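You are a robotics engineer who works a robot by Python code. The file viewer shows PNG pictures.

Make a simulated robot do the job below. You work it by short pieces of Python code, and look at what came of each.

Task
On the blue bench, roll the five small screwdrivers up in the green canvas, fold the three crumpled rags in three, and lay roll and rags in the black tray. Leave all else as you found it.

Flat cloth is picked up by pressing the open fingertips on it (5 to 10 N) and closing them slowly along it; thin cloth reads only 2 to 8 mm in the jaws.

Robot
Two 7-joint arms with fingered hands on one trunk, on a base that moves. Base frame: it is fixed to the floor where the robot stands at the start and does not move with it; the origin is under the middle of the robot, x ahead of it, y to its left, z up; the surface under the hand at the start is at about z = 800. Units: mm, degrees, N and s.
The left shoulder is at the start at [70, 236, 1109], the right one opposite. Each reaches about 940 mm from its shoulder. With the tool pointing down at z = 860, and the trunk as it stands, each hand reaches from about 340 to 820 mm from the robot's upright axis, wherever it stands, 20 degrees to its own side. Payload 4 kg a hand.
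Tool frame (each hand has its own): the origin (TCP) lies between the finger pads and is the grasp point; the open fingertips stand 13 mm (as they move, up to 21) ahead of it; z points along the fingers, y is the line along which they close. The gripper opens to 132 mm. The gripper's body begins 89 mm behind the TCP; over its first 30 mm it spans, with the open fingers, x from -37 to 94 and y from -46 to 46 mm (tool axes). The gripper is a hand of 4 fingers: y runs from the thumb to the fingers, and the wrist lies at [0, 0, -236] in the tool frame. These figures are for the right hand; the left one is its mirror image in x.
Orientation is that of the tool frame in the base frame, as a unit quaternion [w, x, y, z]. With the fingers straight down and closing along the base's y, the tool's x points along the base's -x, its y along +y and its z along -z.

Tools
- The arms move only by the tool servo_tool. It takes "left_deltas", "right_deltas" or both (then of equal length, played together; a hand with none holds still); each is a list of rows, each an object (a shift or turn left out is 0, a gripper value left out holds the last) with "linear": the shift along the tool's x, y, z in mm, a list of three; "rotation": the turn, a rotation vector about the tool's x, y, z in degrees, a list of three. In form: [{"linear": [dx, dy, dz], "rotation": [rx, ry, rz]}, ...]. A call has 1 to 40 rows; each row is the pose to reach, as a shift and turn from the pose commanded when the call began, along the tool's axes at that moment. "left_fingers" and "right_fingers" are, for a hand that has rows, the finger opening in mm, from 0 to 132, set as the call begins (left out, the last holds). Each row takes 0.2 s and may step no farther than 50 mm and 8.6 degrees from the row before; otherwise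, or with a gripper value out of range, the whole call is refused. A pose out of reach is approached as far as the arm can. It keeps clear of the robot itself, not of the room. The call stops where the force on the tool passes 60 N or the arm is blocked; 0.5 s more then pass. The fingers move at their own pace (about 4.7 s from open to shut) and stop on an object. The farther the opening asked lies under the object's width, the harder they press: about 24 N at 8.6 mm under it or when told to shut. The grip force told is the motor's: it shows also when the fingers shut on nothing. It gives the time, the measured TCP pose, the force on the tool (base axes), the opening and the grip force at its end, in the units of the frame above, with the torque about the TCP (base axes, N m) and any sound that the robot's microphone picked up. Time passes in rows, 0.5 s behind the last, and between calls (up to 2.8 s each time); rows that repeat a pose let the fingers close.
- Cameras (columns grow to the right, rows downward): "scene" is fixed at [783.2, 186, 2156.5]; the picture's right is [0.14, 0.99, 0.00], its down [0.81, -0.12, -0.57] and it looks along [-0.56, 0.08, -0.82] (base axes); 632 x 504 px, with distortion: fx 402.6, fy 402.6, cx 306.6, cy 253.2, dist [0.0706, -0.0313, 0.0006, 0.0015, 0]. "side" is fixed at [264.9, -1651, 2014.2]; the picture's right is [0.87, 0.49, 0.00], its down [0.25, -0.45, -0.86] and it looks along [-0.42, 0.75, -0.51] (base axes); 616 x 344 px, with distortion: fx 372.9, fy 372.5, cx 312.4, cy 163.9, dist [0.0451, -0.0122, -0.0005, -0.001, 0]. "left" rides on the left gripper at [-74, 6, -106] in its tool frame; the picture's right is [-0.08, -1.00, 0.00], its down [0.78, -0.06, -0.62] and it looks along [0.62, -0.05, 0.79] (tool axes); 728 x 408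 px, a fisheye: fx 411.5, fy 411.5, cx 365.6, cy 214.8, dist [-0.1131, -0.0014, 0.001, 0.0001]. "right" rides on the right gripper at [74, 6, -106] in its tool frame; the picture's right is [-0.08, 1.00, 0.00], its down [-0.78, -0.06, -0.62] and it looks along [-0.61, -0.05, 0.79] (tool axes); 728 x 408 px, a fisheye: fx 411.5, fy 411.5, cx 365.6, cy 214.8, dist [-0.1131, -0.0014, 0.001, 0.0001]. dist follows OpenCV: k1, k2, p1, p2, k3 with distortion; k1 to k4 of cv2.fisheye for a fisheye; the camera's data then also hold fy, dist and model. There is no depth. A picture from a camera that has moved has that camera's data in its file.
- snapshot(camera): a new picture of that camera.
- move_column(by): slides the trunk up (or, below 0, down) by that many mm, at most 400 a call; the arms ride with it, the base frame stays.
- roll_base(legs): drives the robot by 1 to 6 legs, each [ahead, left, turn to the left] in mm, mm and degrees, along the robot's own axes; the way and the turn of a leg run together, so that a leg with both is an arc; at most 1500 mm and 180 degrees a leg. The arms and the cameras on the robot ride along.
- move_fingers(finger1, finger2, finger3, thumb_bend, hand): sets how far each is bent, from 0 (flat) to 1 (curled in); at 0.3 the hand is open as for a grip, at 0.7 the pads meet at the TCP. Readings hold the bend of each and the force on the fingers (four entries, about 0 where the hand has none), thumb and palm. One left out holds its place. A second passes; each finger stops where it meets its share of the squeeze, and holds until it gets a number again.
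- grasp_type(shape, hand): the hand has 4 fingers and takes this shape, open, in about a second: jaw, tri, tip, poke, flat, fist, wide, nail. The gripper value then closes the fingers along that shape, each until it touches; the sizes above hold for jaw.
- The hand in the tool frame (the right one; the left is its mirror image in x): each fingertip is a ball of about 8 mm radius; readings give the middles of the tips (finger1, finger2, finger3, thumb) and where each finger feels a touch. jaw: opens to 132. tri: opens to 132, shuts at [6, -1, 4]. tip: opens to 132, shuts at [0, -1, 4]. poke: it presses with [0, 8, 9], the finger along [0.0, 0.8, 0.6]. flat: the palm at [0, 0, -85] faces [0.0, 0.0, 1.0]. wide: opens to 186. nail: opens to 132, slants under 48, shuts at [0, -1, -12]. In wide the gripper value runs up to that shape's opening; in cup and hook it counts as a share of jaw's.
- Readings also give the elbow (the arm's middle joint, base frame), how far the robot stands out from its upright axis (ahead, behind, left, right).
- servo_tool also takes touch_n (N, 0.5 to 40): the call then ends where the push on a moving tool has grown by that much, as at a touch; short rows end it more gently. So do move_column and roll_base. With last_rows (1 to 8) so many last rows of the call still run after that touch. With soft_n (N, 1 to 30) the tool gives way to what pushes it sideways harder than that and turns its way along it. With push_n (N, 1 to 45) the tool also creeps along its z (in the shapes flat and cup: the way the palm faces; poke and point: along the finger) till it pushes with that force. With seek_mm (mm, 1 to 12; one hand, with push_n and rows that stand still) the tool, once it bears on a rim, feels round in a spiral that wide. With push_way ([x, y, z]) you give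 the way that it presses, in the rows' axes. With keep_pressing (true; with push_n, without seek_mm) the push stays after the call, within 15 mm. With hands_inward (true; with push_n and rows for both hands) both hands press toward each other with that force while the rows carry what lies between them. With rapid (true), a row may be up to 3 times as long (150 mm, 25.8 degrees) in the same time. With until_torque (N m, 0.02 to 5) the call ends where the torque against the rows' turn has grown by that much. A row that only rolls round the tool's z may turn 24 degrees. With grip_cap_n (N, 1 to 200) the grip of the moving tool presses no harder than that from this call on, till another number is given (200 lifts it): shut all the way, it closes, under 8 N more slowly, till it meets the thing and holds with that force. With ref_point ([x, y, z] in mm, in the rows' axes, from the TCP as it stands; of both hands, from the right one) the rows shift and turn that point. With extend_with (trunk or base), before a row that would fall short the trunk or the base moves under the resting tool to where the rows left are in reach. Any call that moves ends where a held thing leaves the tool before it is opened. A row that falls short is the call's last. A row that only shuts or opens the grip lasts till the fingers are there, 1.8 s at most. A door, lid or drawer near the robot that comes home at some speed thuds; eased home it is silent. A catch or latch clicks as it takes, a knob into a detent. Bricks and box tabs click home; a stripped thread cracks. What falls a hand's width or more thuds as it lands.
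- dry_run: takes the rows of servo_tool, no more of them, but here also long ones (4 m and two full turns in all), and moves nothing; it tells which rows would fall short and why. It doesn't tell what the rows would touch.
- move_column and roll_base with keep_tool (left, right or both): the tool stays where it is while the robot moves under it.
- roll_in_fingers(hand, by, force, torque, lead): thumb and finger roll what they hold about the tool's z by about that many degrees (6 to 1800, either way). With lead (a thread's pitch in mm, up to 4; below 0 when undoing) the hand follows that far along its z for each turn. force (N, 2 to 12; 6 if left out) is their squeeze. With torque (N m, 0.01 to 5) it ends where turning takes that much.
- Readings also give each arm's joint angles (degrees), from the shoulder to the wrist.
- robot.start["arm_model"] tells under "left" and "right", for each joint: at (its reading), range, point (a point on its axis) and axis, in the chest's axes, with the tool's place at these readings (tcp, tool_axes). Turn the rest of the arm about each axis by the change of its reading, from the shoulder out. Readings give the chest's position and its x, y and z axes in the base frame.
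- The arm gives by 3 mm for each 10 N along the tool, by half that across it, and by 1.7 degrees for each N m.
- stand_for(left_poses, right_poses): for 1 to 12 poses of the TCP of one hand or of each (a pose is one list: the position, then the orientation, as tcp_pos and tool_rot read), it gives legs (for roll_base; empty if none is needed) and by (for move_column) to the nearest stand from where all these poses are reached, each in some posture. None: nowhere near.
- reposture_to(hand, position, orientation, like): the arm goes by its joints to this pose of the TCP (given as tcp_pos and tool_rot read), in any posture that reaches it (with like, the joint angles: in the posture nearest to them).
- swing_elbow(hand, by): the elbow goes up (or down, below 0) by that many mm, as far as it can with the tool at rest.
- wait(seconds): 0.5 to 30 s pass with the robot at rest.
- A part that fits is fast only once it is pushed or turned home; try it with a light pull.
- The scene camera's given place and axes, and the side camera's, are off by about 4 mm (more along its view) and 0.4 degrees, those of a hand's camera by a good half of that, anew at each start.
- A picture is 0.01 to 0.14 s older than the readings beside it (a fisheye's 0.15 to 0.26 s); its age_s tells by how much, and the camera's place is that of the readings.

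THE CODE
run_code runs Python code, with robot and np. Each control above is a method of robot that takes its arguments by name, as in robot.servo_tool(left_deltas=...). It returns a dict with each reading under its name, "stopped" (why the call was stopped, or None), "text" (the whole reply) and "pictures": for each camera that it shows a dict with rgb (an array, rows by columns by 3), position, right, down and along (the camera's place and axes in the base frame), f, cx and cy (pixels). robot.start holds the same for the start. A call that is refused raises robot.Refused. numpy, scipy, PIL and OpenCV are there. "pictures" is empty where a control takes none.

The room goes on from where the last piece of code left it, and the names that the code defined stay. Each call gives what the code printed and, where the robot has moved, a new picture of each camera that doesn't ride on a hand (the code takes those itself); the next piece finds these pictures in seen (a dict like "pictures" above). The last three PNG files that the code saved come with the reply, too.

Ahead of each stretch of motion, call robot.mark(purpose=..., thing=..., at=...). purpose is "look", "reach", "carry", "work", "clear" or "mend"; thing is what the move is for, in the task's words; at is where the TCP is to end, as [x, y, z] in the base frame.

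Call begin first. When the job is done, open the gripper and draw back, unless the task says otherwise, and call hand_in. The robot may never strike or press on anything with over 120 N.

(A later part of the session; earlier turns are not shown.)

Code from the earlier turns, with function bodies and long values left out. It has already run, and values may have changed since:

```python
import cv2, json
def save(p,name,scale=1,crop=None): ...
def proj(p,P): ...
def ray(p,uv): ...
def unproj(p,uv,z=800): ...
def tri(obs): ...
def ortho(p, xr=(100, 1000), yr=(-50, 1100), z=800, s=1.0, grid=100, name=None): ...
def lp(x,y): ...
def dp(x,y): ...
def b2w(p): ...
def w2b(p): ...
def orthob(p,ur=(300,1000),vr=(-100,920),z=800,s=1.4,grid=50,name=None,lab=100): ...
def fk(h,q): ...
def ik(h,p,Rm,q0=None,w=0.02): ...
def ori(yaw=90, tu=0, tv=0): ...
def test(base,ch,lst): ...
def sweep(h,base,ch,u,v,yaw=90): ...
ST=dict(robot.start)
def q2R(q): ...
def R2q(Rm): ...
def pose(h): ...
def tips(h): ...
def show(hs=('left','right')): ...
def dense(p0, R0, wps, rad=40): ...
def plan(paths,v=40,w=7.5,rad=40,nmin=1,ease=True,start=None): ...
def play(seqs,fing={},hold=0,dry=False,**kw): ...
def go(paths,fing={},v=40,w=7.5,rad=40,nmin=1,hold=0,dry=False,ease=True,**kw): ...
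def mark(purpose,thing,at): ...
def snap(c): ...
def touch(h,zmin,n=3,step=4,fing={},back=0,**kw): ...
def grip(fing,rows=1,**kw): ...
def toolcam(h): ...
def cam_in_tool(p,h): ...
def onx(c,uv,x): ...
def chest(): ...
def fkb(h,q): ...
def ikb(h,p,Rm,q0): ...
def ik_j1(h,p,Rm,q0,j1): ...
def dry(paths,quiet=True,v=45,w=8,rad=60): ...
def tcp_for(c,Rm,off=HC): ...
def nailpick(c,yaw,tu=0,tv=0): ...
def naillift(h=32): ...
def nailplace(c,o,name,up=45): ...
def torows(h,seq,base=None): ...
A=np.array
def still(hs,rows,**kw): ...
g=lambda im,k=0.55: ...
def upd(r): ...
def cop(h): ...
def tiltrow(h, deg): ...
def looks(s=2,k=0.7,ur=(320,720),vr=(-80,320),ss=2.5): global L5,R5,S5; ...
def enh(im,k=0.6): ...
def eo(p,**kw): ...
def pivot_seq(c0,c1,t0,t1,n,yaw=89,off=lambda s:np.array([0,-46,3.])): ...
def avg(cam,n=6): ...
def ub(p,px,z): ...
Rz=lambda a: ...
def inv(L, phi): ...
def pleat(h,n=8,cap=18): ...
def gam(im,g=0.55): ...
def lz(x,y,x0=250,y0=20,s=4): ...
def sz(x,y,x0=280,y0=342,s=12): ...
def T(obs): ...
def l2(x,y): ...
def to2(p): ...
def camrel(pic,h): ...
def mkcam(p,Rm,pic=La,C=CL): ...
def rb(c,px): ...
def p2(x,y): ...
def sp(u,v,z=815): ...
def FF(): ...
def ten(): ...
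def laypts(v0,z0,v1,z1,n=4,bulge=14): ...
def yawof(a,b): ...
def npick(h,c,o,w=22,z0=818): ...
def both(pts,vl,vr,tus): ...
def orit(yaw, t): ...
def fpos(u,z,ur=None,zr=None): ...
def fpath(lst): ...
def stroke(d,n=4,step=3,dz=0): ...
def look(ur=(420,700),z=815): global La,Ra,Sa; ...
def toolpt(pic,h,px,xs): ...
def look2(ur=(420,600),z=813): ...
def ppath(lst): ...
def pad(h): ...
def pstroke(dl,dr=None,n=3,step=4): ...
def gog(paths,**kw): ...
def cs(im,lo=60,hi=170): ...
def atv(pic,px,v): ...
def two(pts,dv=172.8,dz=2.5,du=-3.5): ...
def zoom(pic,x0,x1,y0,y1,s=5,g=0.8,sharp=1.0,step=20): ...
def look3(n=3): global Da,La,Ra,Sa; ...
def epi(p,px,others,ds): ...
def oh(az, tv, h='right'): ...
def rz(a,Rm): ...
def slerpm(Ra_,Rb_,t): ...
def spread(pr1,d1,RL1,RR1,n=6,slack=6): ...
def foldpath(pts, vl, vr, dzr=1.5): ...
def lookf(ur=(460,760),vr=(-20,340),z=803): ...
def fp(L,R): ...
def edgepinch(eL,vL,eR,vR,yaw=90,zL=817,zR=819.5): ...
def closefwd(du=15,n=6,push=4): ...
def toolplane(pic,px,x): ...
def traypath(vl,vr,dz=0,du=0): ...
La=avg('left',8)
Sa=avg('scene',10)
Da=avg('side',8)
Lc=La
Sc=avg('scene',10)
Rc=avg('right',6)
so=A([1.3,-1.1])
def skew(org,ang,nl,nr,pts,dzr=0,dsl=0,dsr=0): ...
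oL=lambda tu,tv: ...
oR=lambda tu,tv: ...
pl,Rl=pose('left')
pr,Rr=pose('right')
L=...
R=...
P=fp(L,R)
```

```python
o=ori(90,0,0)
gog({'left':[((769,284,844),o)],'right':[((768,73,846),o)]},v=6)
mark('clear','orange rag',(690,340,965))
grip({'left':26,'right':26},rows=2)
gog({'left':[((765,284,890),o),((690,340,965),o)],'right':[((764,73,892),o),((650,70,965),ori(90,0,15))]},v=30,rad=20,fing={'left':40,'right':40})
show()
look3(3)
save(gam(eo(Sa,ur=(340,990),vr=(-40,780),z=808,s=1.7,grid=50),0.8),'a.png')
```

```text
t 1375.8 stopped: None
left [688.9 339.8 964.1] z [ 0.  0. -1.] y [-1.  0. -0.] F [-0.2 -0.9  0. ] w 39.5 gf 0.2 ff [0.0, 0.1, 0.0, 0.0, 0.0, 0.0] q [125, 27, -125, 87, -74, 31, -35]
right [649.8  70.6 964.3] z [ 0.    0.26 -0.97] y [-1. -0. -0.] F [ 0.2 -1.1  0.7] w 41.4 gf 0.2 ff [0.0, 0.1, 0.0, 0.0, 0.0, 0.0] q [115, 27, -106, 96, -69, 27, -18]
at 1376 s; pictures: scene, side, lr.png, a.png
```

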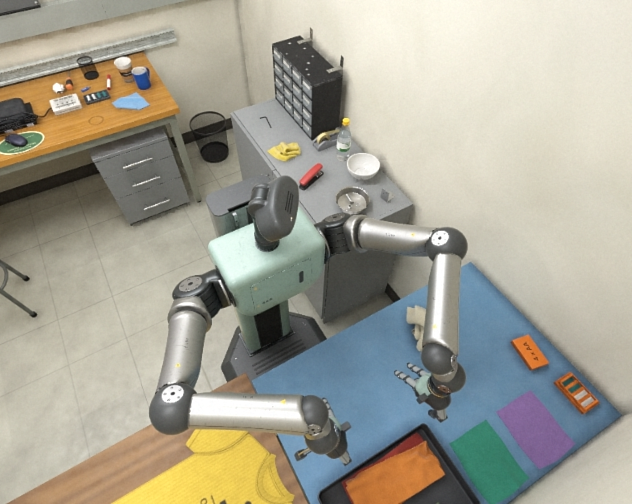

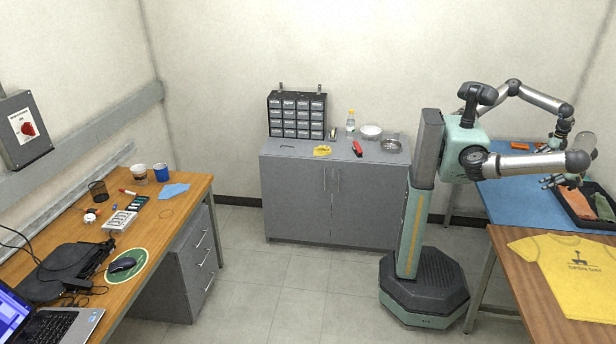

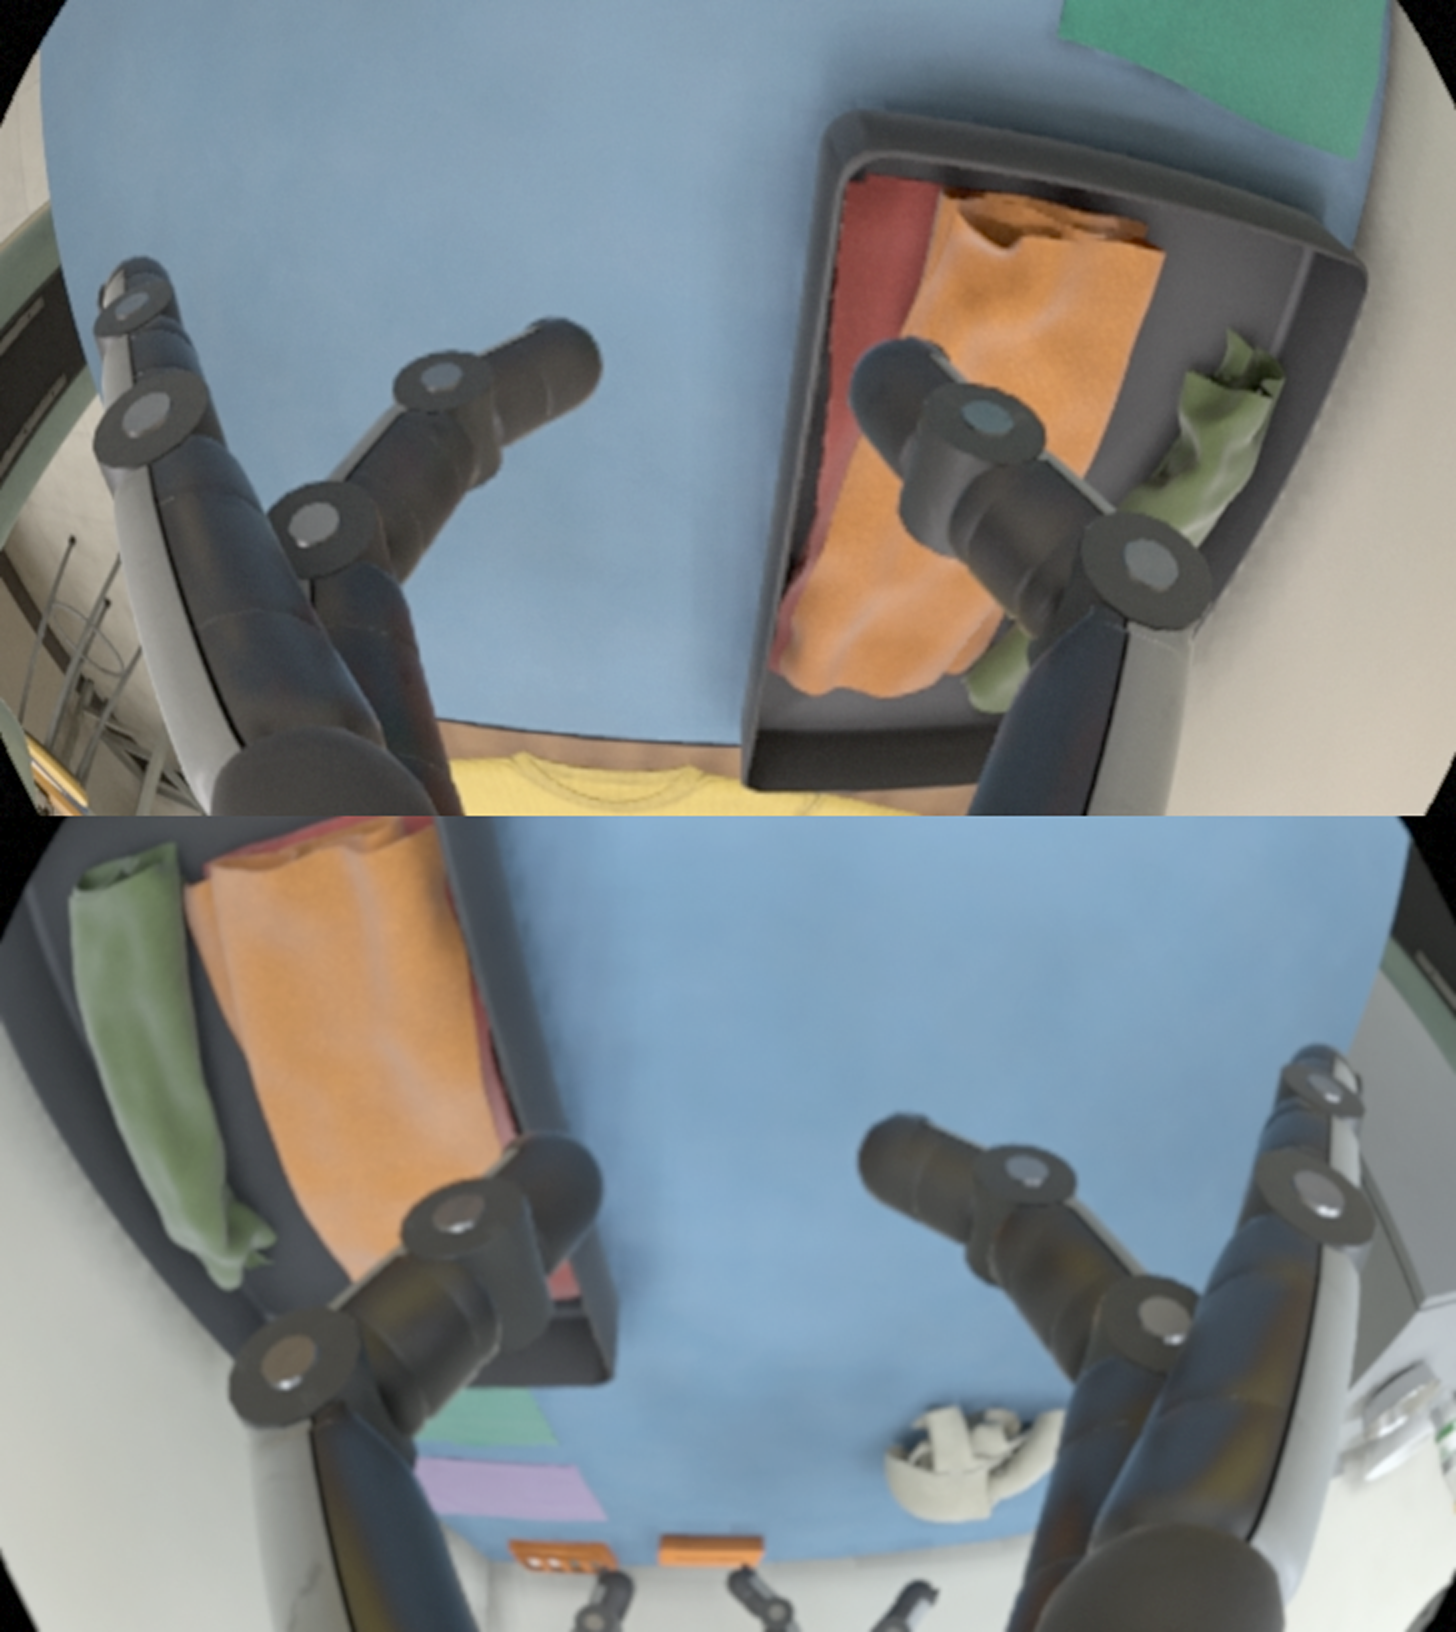

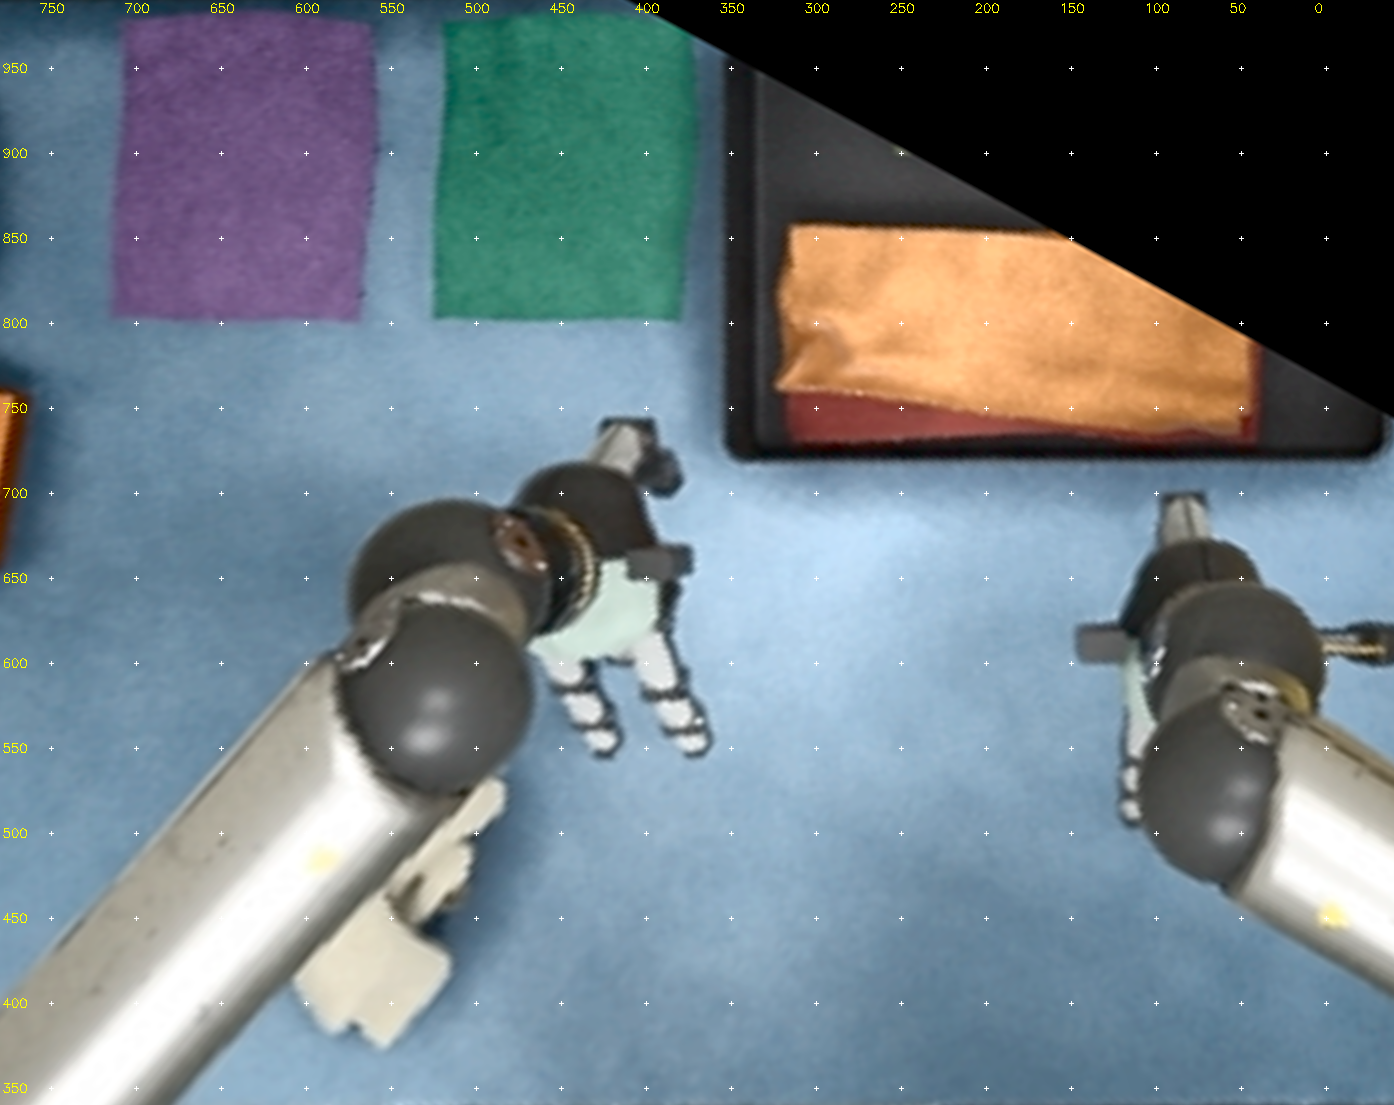

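```python
print(T([(Lc,(216,107)),(Sc,A((428.8,348.2))+so),(Rc,(424,105))]))
print(T([(Sc,A((406.5,306))+so),(Rc,(519,111))]))
print(T([(Sc,A((414.5,304.5))+so),(Rc,(509,118))]))
mark('reach','cream rag',(510,580,935))
P={'left':[((520,585,935),ori(90,0,0))],'right':[((620,70,950),ori(90,0,52))]}
print(dry(P))
gog(P,v=35)
show()
look3(3)
save(zoom(La,120,520,0,260,s=3,g=1.0),'a.png')
```

```text
(array([540.7, 529.6, 800. ]), ([array([ 5. , -2.2]), array([0.4, 1.1]), array([4.5, 1.6])],))
(array([374.8, 567.7, 798.2]), ([array([1.6, 1.3]), array([4.1, 0.4])],))
(array([386.1, 594. , 804.5]), ([array([1.6, 1.3]), array([4. , 0.4])],))
(7, 'left hand would fall short: row 7 (row 7: joint 3, 5 at its end (1 is at the shoulder); short by 17.0 mm and 0.0 degrees; another posture of the arm reaches the last pose; with extend_with the robot looks for a place from which the rows are in reach)')
NOT MOVED: left hand would fall short: row 7 (row 7: joint 3, 5 at its end (1 is at the shoulder); short by 17.0 mm and 0.0 degrees; another posture of the arm reaches the last pose; with extend_with the robot looks for a place from which the rows are in reach)
Traceback (most recent call last):
  File "code406", line 7, in <module>
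    gog(P,v=35)
    ~~~^^^^^^^^
  File "code294", line 3, in gog
    r=_gog0(paths,**kw)
  File "code158", line 7, in gog
    print('NOT MOVED:',t); raise RuntimeError('dry run failed')
                           ^^^^^^^^^^^^^^^^^^^^^^^^^^^^^^^^^^^^
RuntimeError: dry run failed
at 1376 s; pictures: scene, side
```

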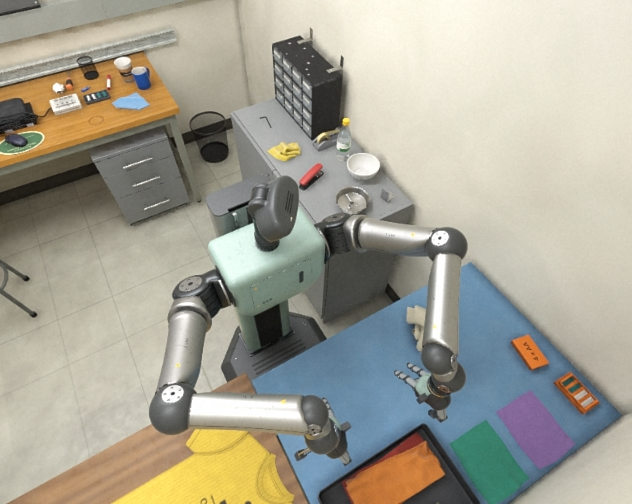

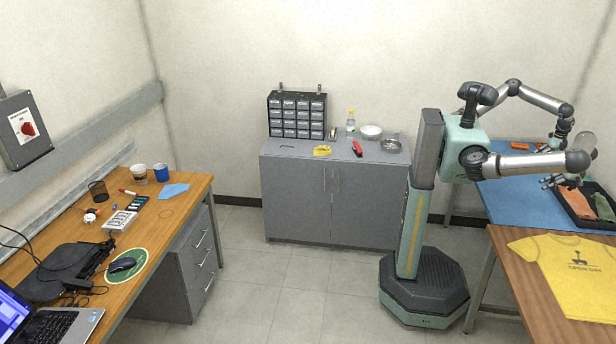

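```python
for cand in [((545,555,915),ori(90,0,0)),((545,555,915),ori(90,0,-10)),((555,550,915),ori(90,-5,-12))]:
    P={'left':[cand],'right':[((620,70,950),ori(90,0,52))]}
    d=dry(P); print(cand[0],d)
    if 'every row' in d[1]: break
gog(P,v=35)
show()
look3(3)
save(zoom(La,150,550,0,260,s=3,g=1.0),'a.png')
```

```text
(545, 555, 915) (6, 'every row is in reach')
t 1378.3 stopped: None
left [543.7 554.3 914.2] z [ 0. -0. -1.] y [-1.   -0.01 -0.  ] F [ 0.2 -0.6  0.1] w 39.5 gf 0.0 ff [0.1, 0.0, 0.0, 0.1, 0.1, 0.0] q [141, 67, -139, 112, -82, 16, -51]
right [619.8  70.4 950. ] z [-0.    0.79 -0.61] y [-1. -0.  0.] F [-1.3 -1.6  2.3] w 41.4 gf 0.0 ff [0.1, 0.0, 0.0, 0.0, 0.1, 0.0] q [96, 55, -98, 109, -39, 29, -22]
at 1378 s; pictures: scene, side, lr.png, a.png
```

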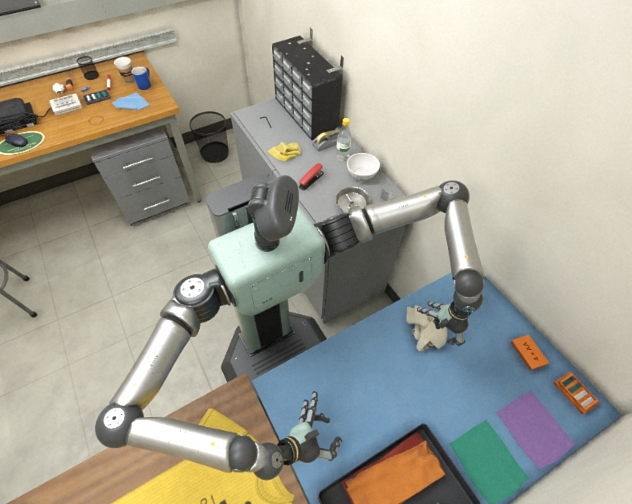

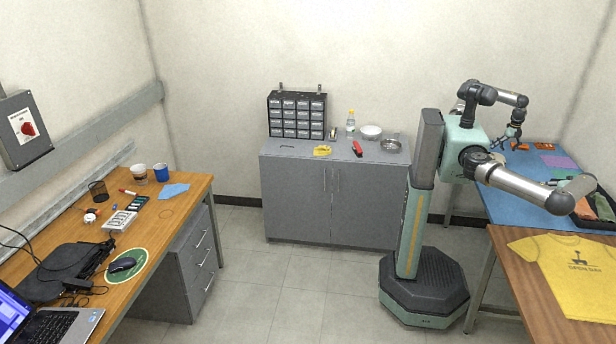

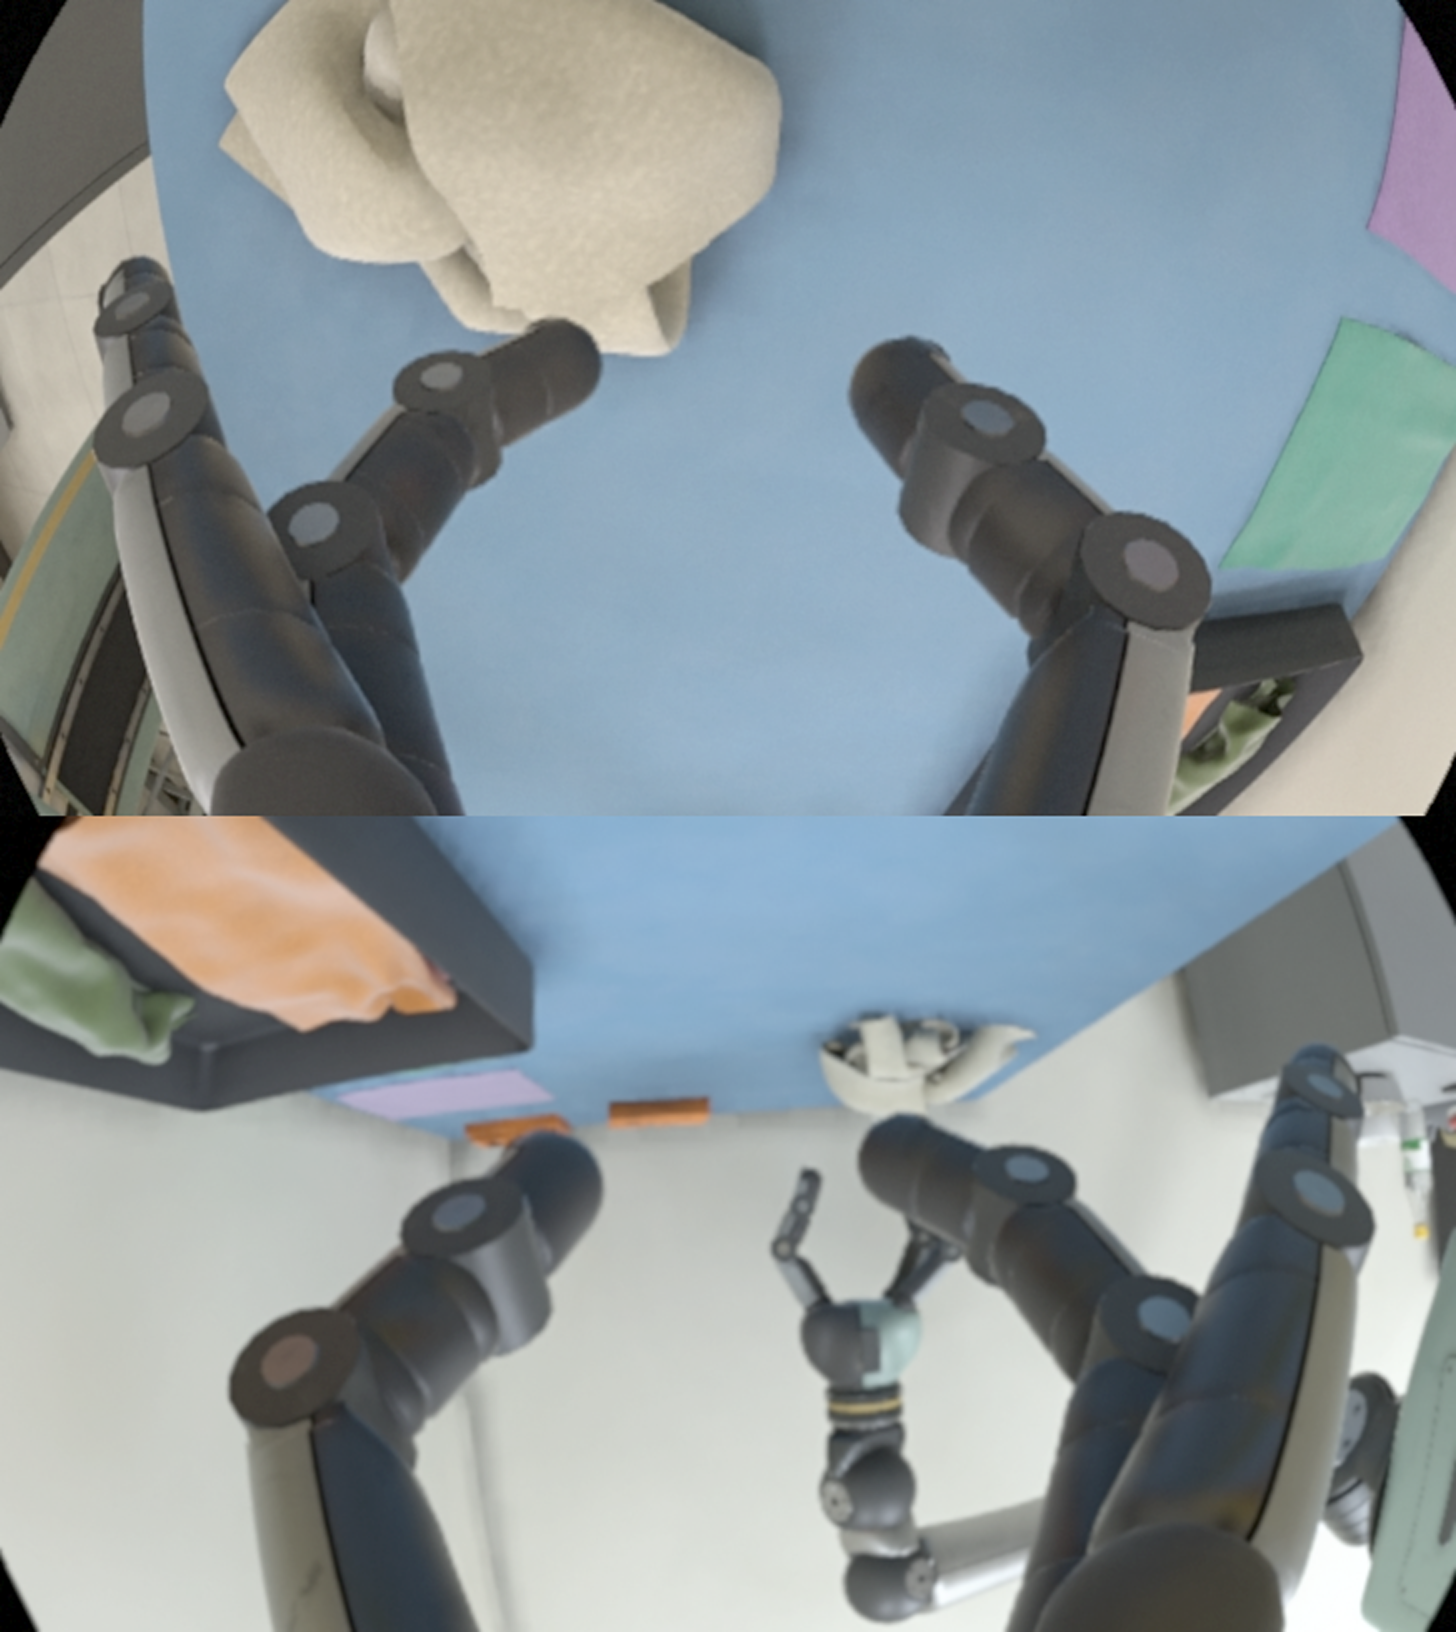

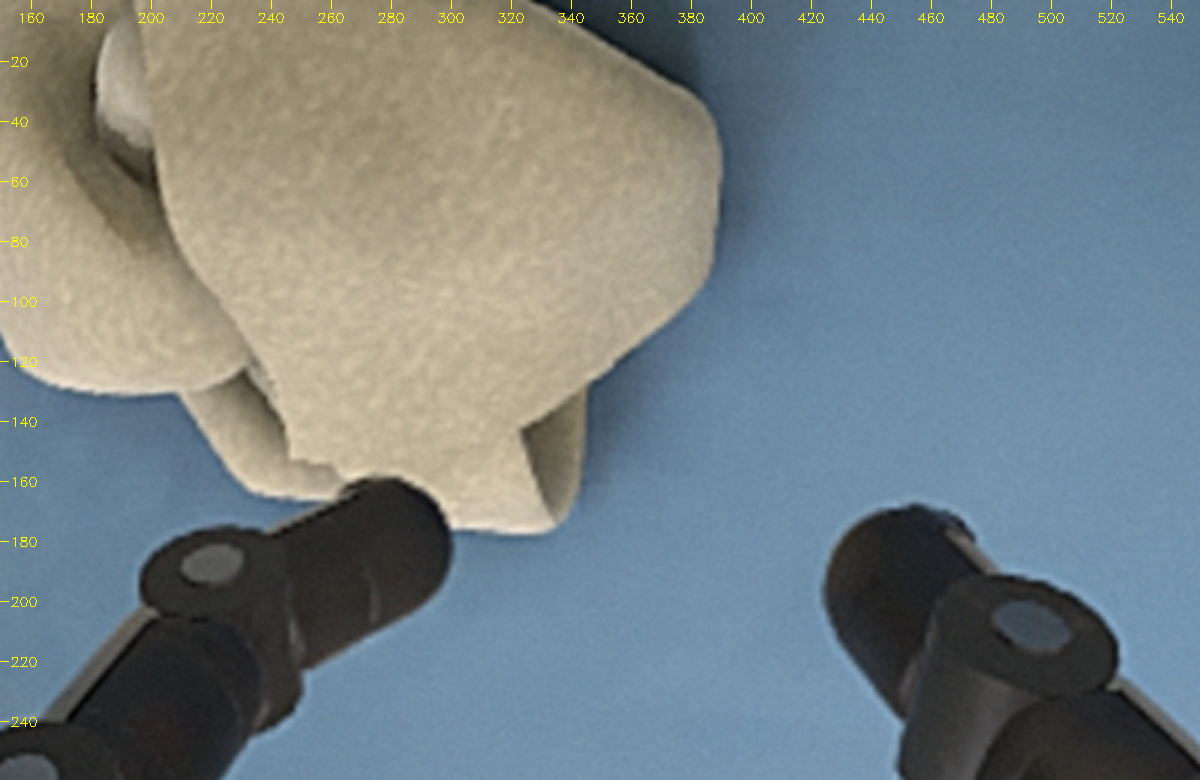

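```python
Ra=avg('right',8)
print('corner',T([(La,(246,152)),(Ra,(463,134))]))
epi(La,(246,152),[Ra,Lc,Sc],[180,190,200,210,220])
print('edge1');epi(La,(212,85),[Ra,Lc,Sc],[150,160,170,180])
print('edge2');epi(La,(323,142),[Ra,Lc,Sc],[180,190,200,210]);epi(La,(385,95),[Ra,Lc,Sc],[170,190,210])
save(np.hstack([zoom(Ra,400,530,85,165,s=8,g=1.1,sharp=1.5,step=10),zoom(Lc,80,240,10,170,s=4,g=1.1,sharp=1.5)]),'b.png')
save(zoom(La,190,350,90,190,s=8,g=1.2,sharp=2,step=10),'a.png')
```

```text
corner (array([488.8, 528.8, 849. ]), ([array([ 3.5, -1. ]), array([1.2, 0.3])],))
180 [493. 540. 869.] [[461.5, 148.8], [112.3, 141.7], [428.7, 327.3]]
190 [490. 535. 861.] [[463.2, 142.7], [117.3, 142.0], [426.5, 328.4]]
200 [488. 530. 852.] [[464.8, 136.6], [122.0, 142.3], [424.4, 329.5]]
210 [485. 525. 844.] [[466.5, 130.4], [126.3, 142.5], [422.2, 330.5]]
220 [483. 520. 836.] [[468.1, 124.2], [130.4, 142.8], [420.1, 331.6]]
edge1
150 [486. 579. 887.] [[462.0, 163.7], [76.6, 95.2], [437.8, 318.4]]
160 [483. 575. 879.] [[464.0, 157.9], [82.0, 94.4], [435.8, 319.2]]
170 [480. 572. 870.] [[465.9, 152.0], [87.1, 93.8], [433.7, 319.9]]
180 [476. 569. 861.] [[467.9, 146.1], [91.8, 93.2], [431.7, 320.6]]
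edge2
180 [526. 542. 862.] [[439.1, 145.0], [162.2, 129.8], [435.2, 335.9]]
190 [526. 538. 853.] [[439.4, 138.7], [168.6, 130.1], [433.3, 337.4]]
200 [525. 533. 844.] [[439.7, 132.3], [174.6, 130.4], [431.4, 339.0]]
210 [524. 528. 835.] [[440.0, 125.9], [180.2, 130.6], [429.6, 340.4]]
170 [551. 567. 862.] [[421.4, 148.2], [197.2, 86.4], [445.7, 338.7]]
190 [552. 560. 843.] [[419.8, 135.7], [212.9, 86.2], [442.9, 342.2]]
210 [554. 552. 824.] [[418.1, 123.1], [226.5, 86.1], [440.1, 345.7]]
at 1378 s; pictures: b.png, a.png
```

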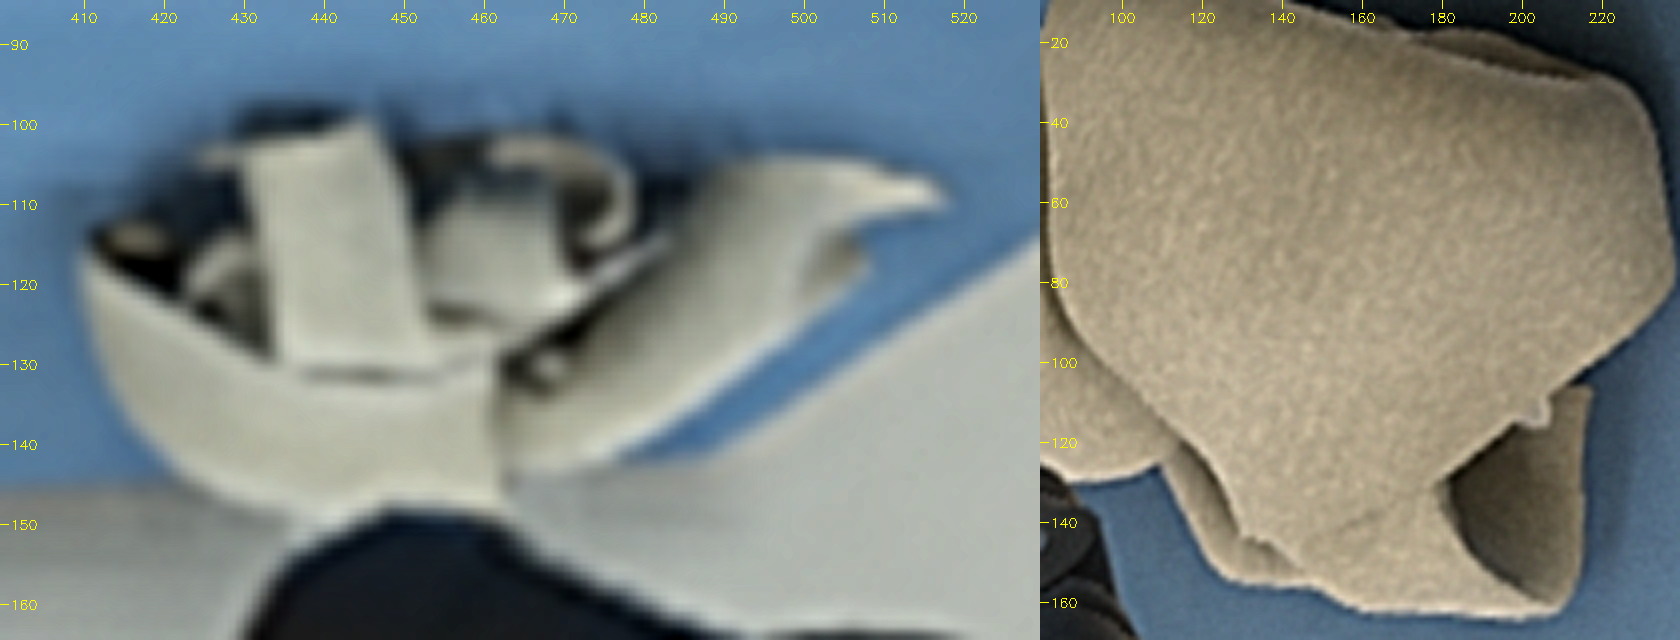

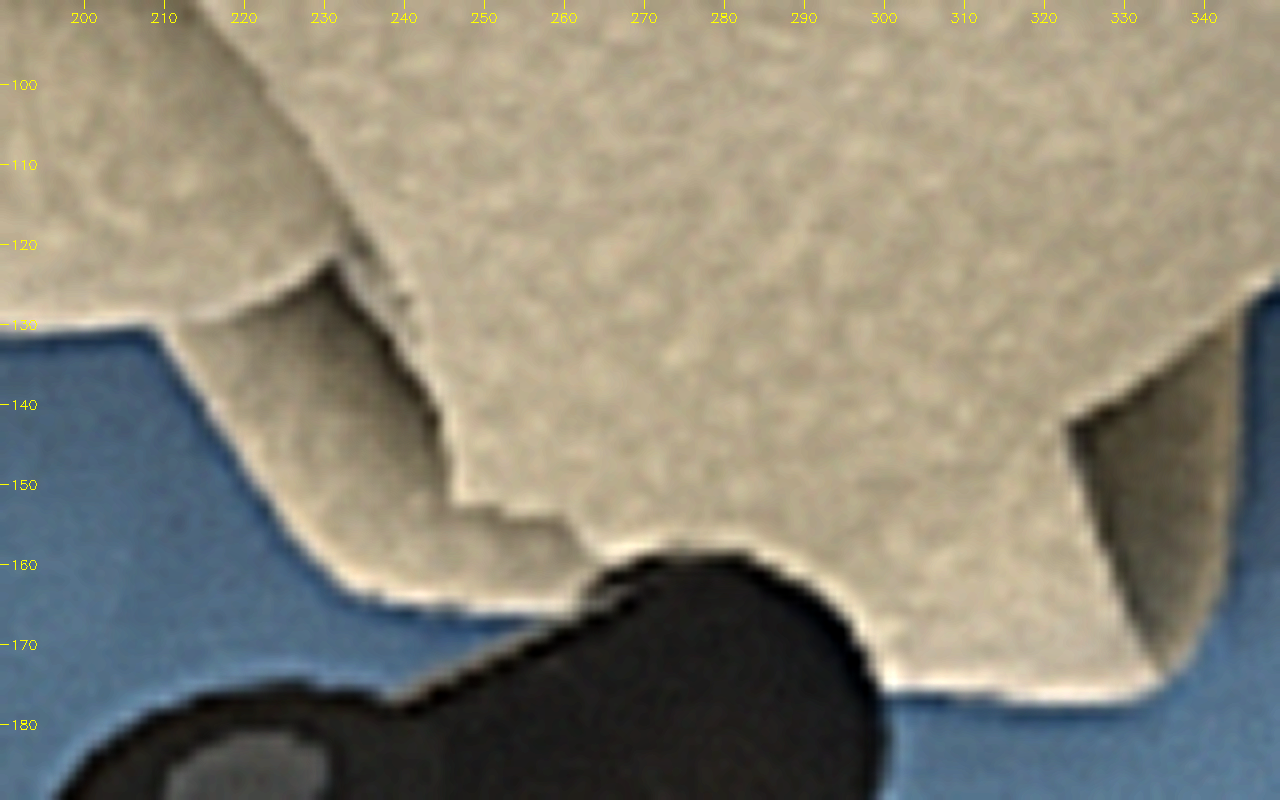

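```python
oC=orit(120,-22); print(oC.round(2))
m=A([493,535,845.]); tcp=m-oC[:,2]*4.5
out=oC[:,1]
P={'left':[(tcp+out*14+A([0,0,38]),oC),(tcp+out*10+A([0,0,6]),oC)]}
P2={'left':P['left']+[(tcp,oC)]}
print(dry(P2))
mark('reach','cream rag',tcp)
gog(P,fing={'left':36},v=14,rad=8,hold=2)
show(['left']);print(tips('left'))
look3(3)
```

```text
[[ 0.47 -0.82  0.33]
 [-0.88 -0.44  0.18]
 [-0.01 -0.37 -0.93]]
(6, 'every row is in reach')
t 1379.8 stopped: None
left [487.6 530.4 884.1] z [ 0.3   0.16 -0.94] y [-0.85 -0.4  -0.34] F [-0.4 -0.8 -0.1] w 35.7 gf 0.1 ff [0.0, 0.0, 0.1, 0.0, 0.1, 0.0] q [150, 80, -146, 142, -84, -12, -6]
[[386.13269557 507.77899803 861.30855835]
 [466.92383862 521.2596845  869.74314762]
 [406.48060144 465.98012171 860.25183493]
 [511.94244376 541.19120731 890.98719597]]
at 1380 s; pictures: scene, side, lr.png
```

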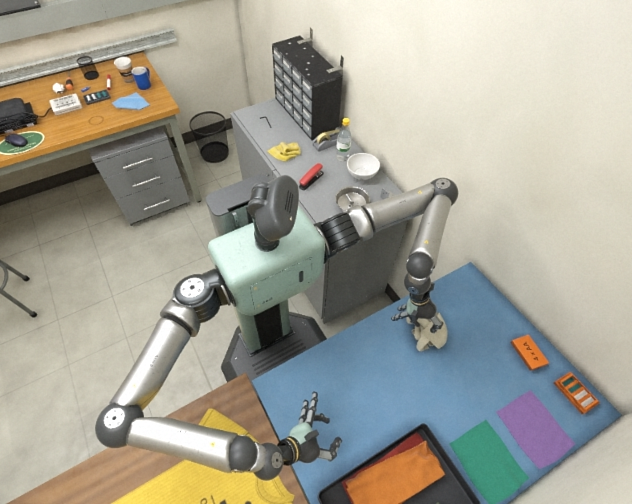

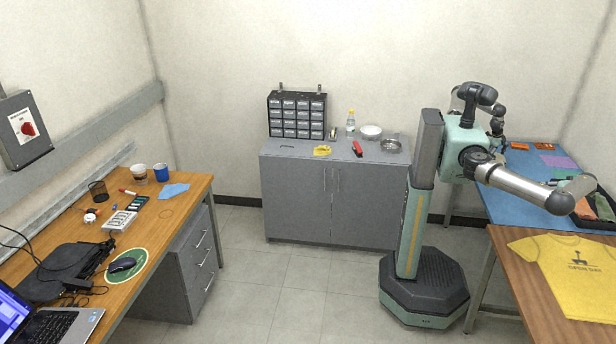

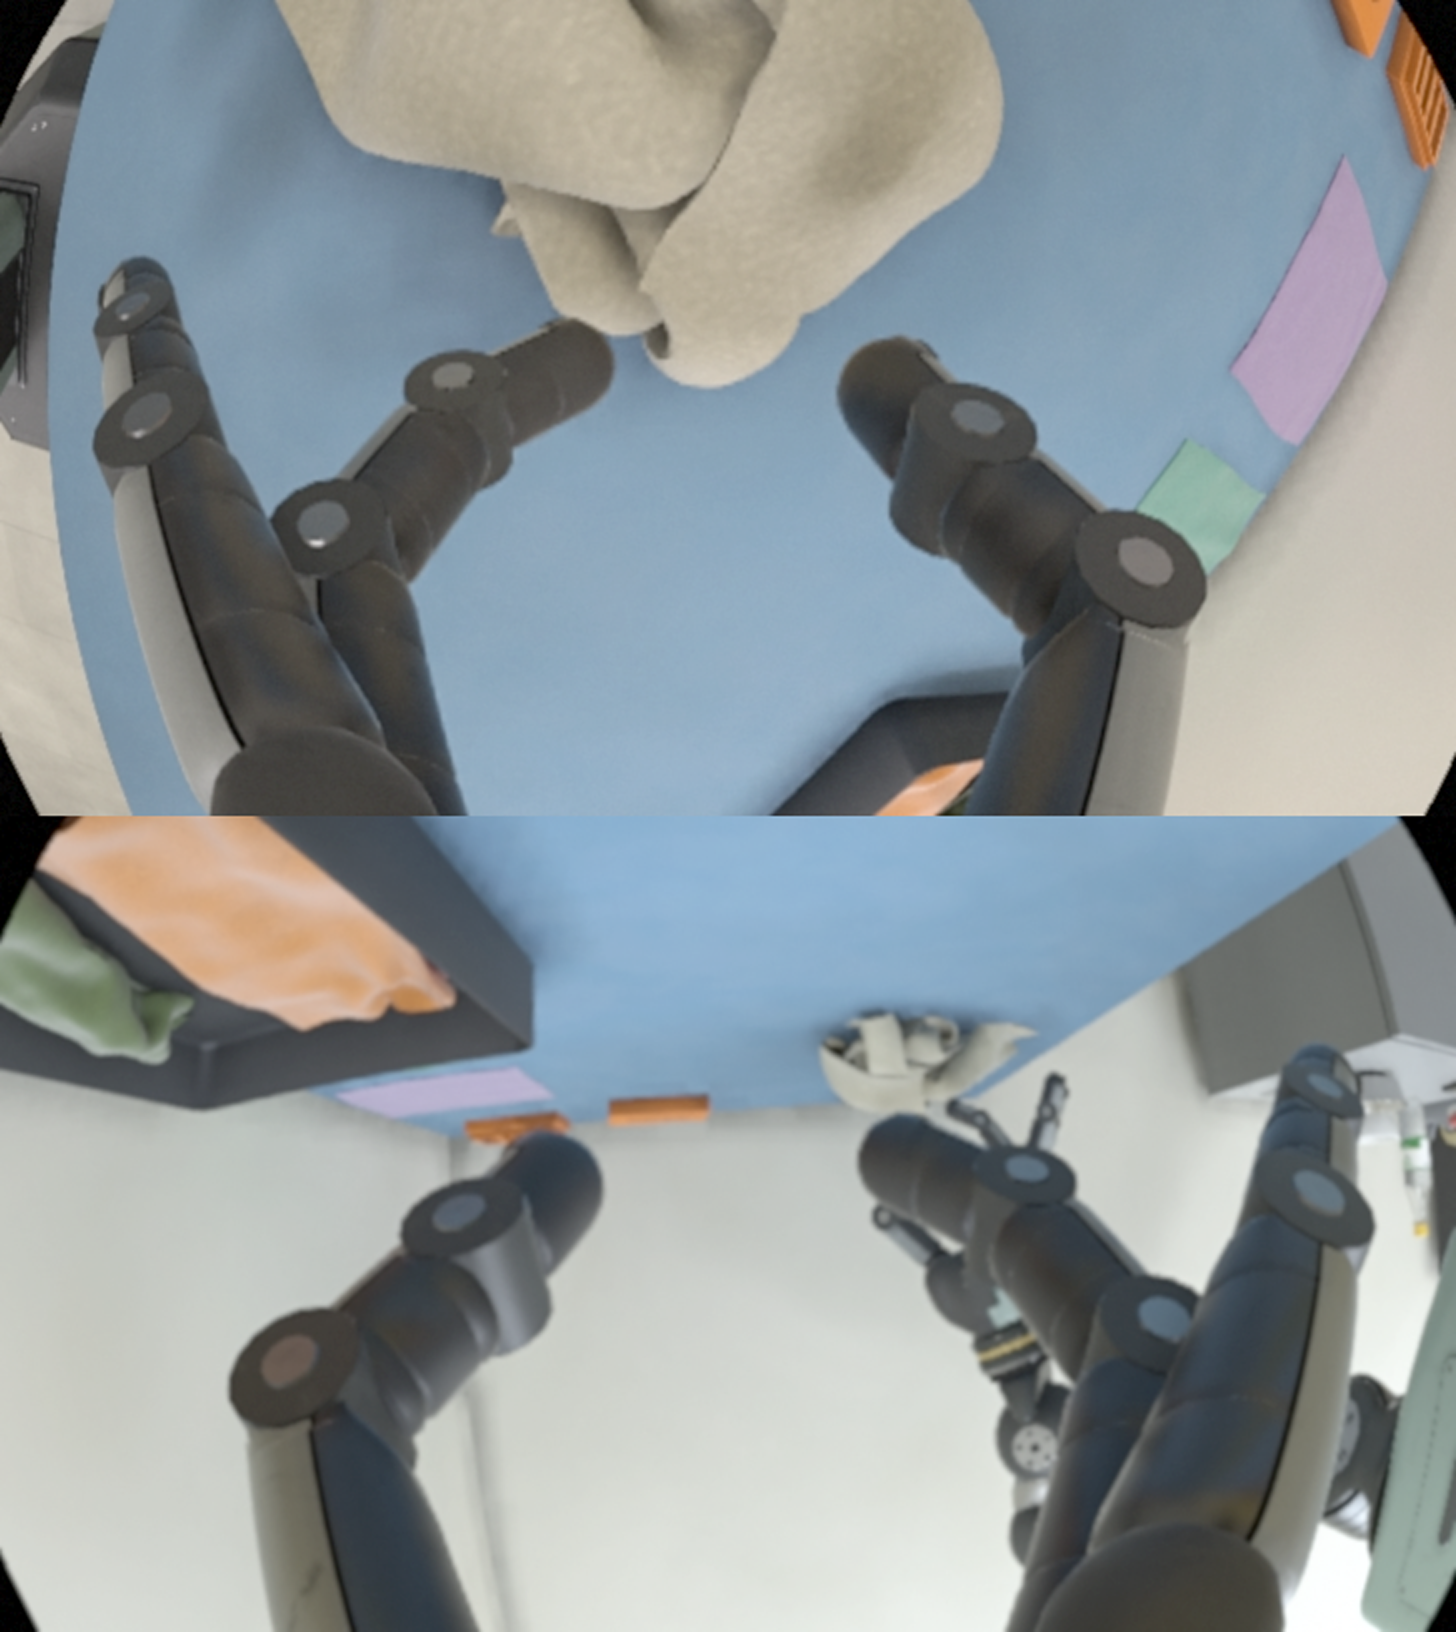

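```python
print(ST['text'][:900])
print(T([(La,(321,143)),(Lc,(129,143))]))
print(dry({'left':[(tcp+out*10+A([0,0,6]),oC),(tcp,oC)]}))
save(zoom(La,240,440,60,210,s=6,g=1.2,sharp=2,step=10),'a.png')
```

```text
clock: 1379.8
left_tcp_pos: [262.8, 670.8, 884.1]
left_tool_rot: [-0.163, 0.916, -0.363, 0.054]
left_force: [-0.1, -0.9, -0.1]
left_moment: [0.13, -0.04, 0.06]
left_gripper_width: 35.7
left_gripper_force: 0.1
left_shape: tip
left_bend: [0.0, 0.59, 0.0, 0.59]
left_finger forces: [0.0, 0.0, 0.1, 0.0, 0.1, 0.0]
left_fingertips: [[-23.3, 103.1, -12.3], [-0.5, 26.1, 5.9], [23.2, 103.0, -12.1], [0.7, -27.4, 2.5]]
left_joint angles: [150.5, 80.0, -146.3, 142.4, -84.2, -11.5, -6.4]
left_elbow: [-43.0, 739.8, 1202.9]
left hand out of reach, approached as far as the arm can: row 6 (row 6: joint 3, 4, 5 at its end (1 is at the shoulder); short by 7.0 mm and 3.0 degrees)
right_tcp_pos: [552.7, 289.7, 949.5]
right_tool_rot: [-0.248, 0.741, -0.507, -0.363]
right_force: [0.2, -1.7, 2.2]
right_moment: [-0.09, -0.08, -0.06]
right_gripper_width: 41.4
right_gripper_force: 0.0
right_shape: tip
right_bend: [
(array([486.1, 524.4, 841.6]), ([array([-0.3,  1.8]), array([-0.1, -1.1])],))
(1, 'every row is in reach')
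at 1380 s; pictures: scene, side, a.png
```

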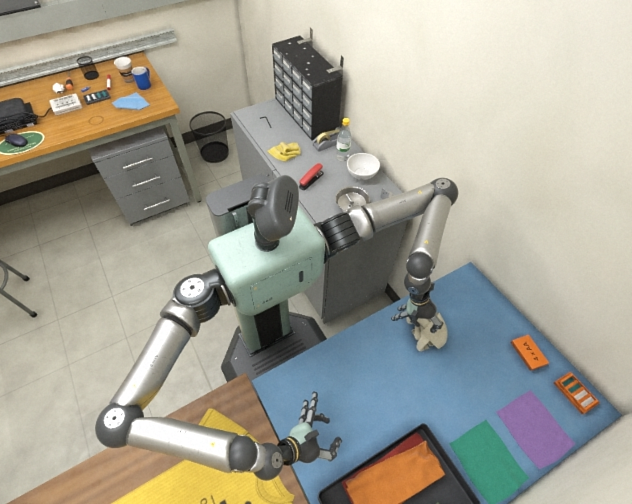

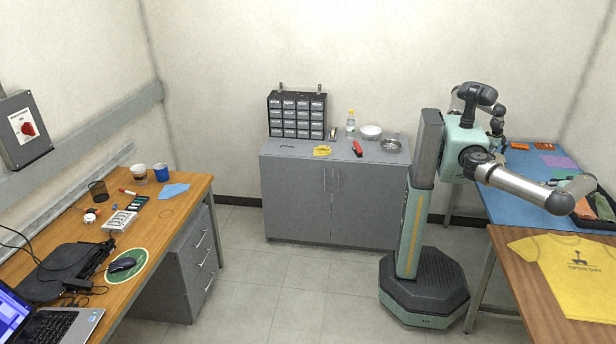

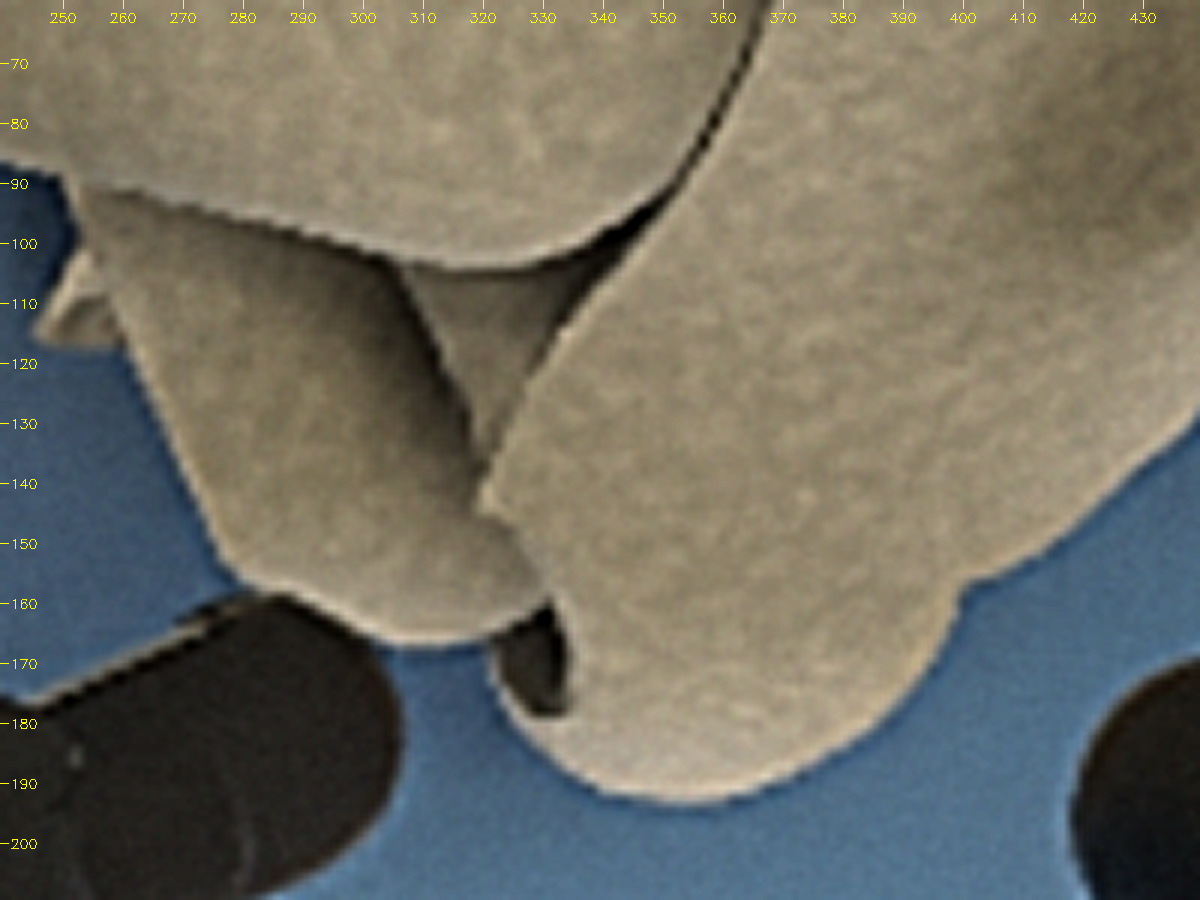

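```python
oC=orit(122,-22)
m=A([494,533,843.]); tcp=m-oC[:,2]*4.5; out=oC[:,1]
P={'left':[(tcp+out*6+A([0,0,12]),oC),(tcp,oC)]}
print(dry(P))
gog(P,v=8,rad=6,hold=2)
show(['left']);print(tips('left'))
look3(3)
```

```text
(1, 'every row is in reach')
t 1381.9 stopped: None
left [493.6 531.9 847.5] z [ 0.32  0.19 -0.93] y [-0.8  -0.47 -0.37] F [-0.6 -0.5  0.6] w 35.7 gf 0.0 ff [0.0, 0.1, 0.0, 0.0, 0.1, 0.0] q [132, 81, -136, 141, -82, -22, -2]
[[395.15848731 501.78623404 820.40895126]
 [474.26277673 521.32859396 832.27013014]
 [418.65492279 461.65949304 820.15959854]
 [516.7002052  544.52720403 855.42480905]]
at 1382 s; pictures: scene, side, lr.png
```

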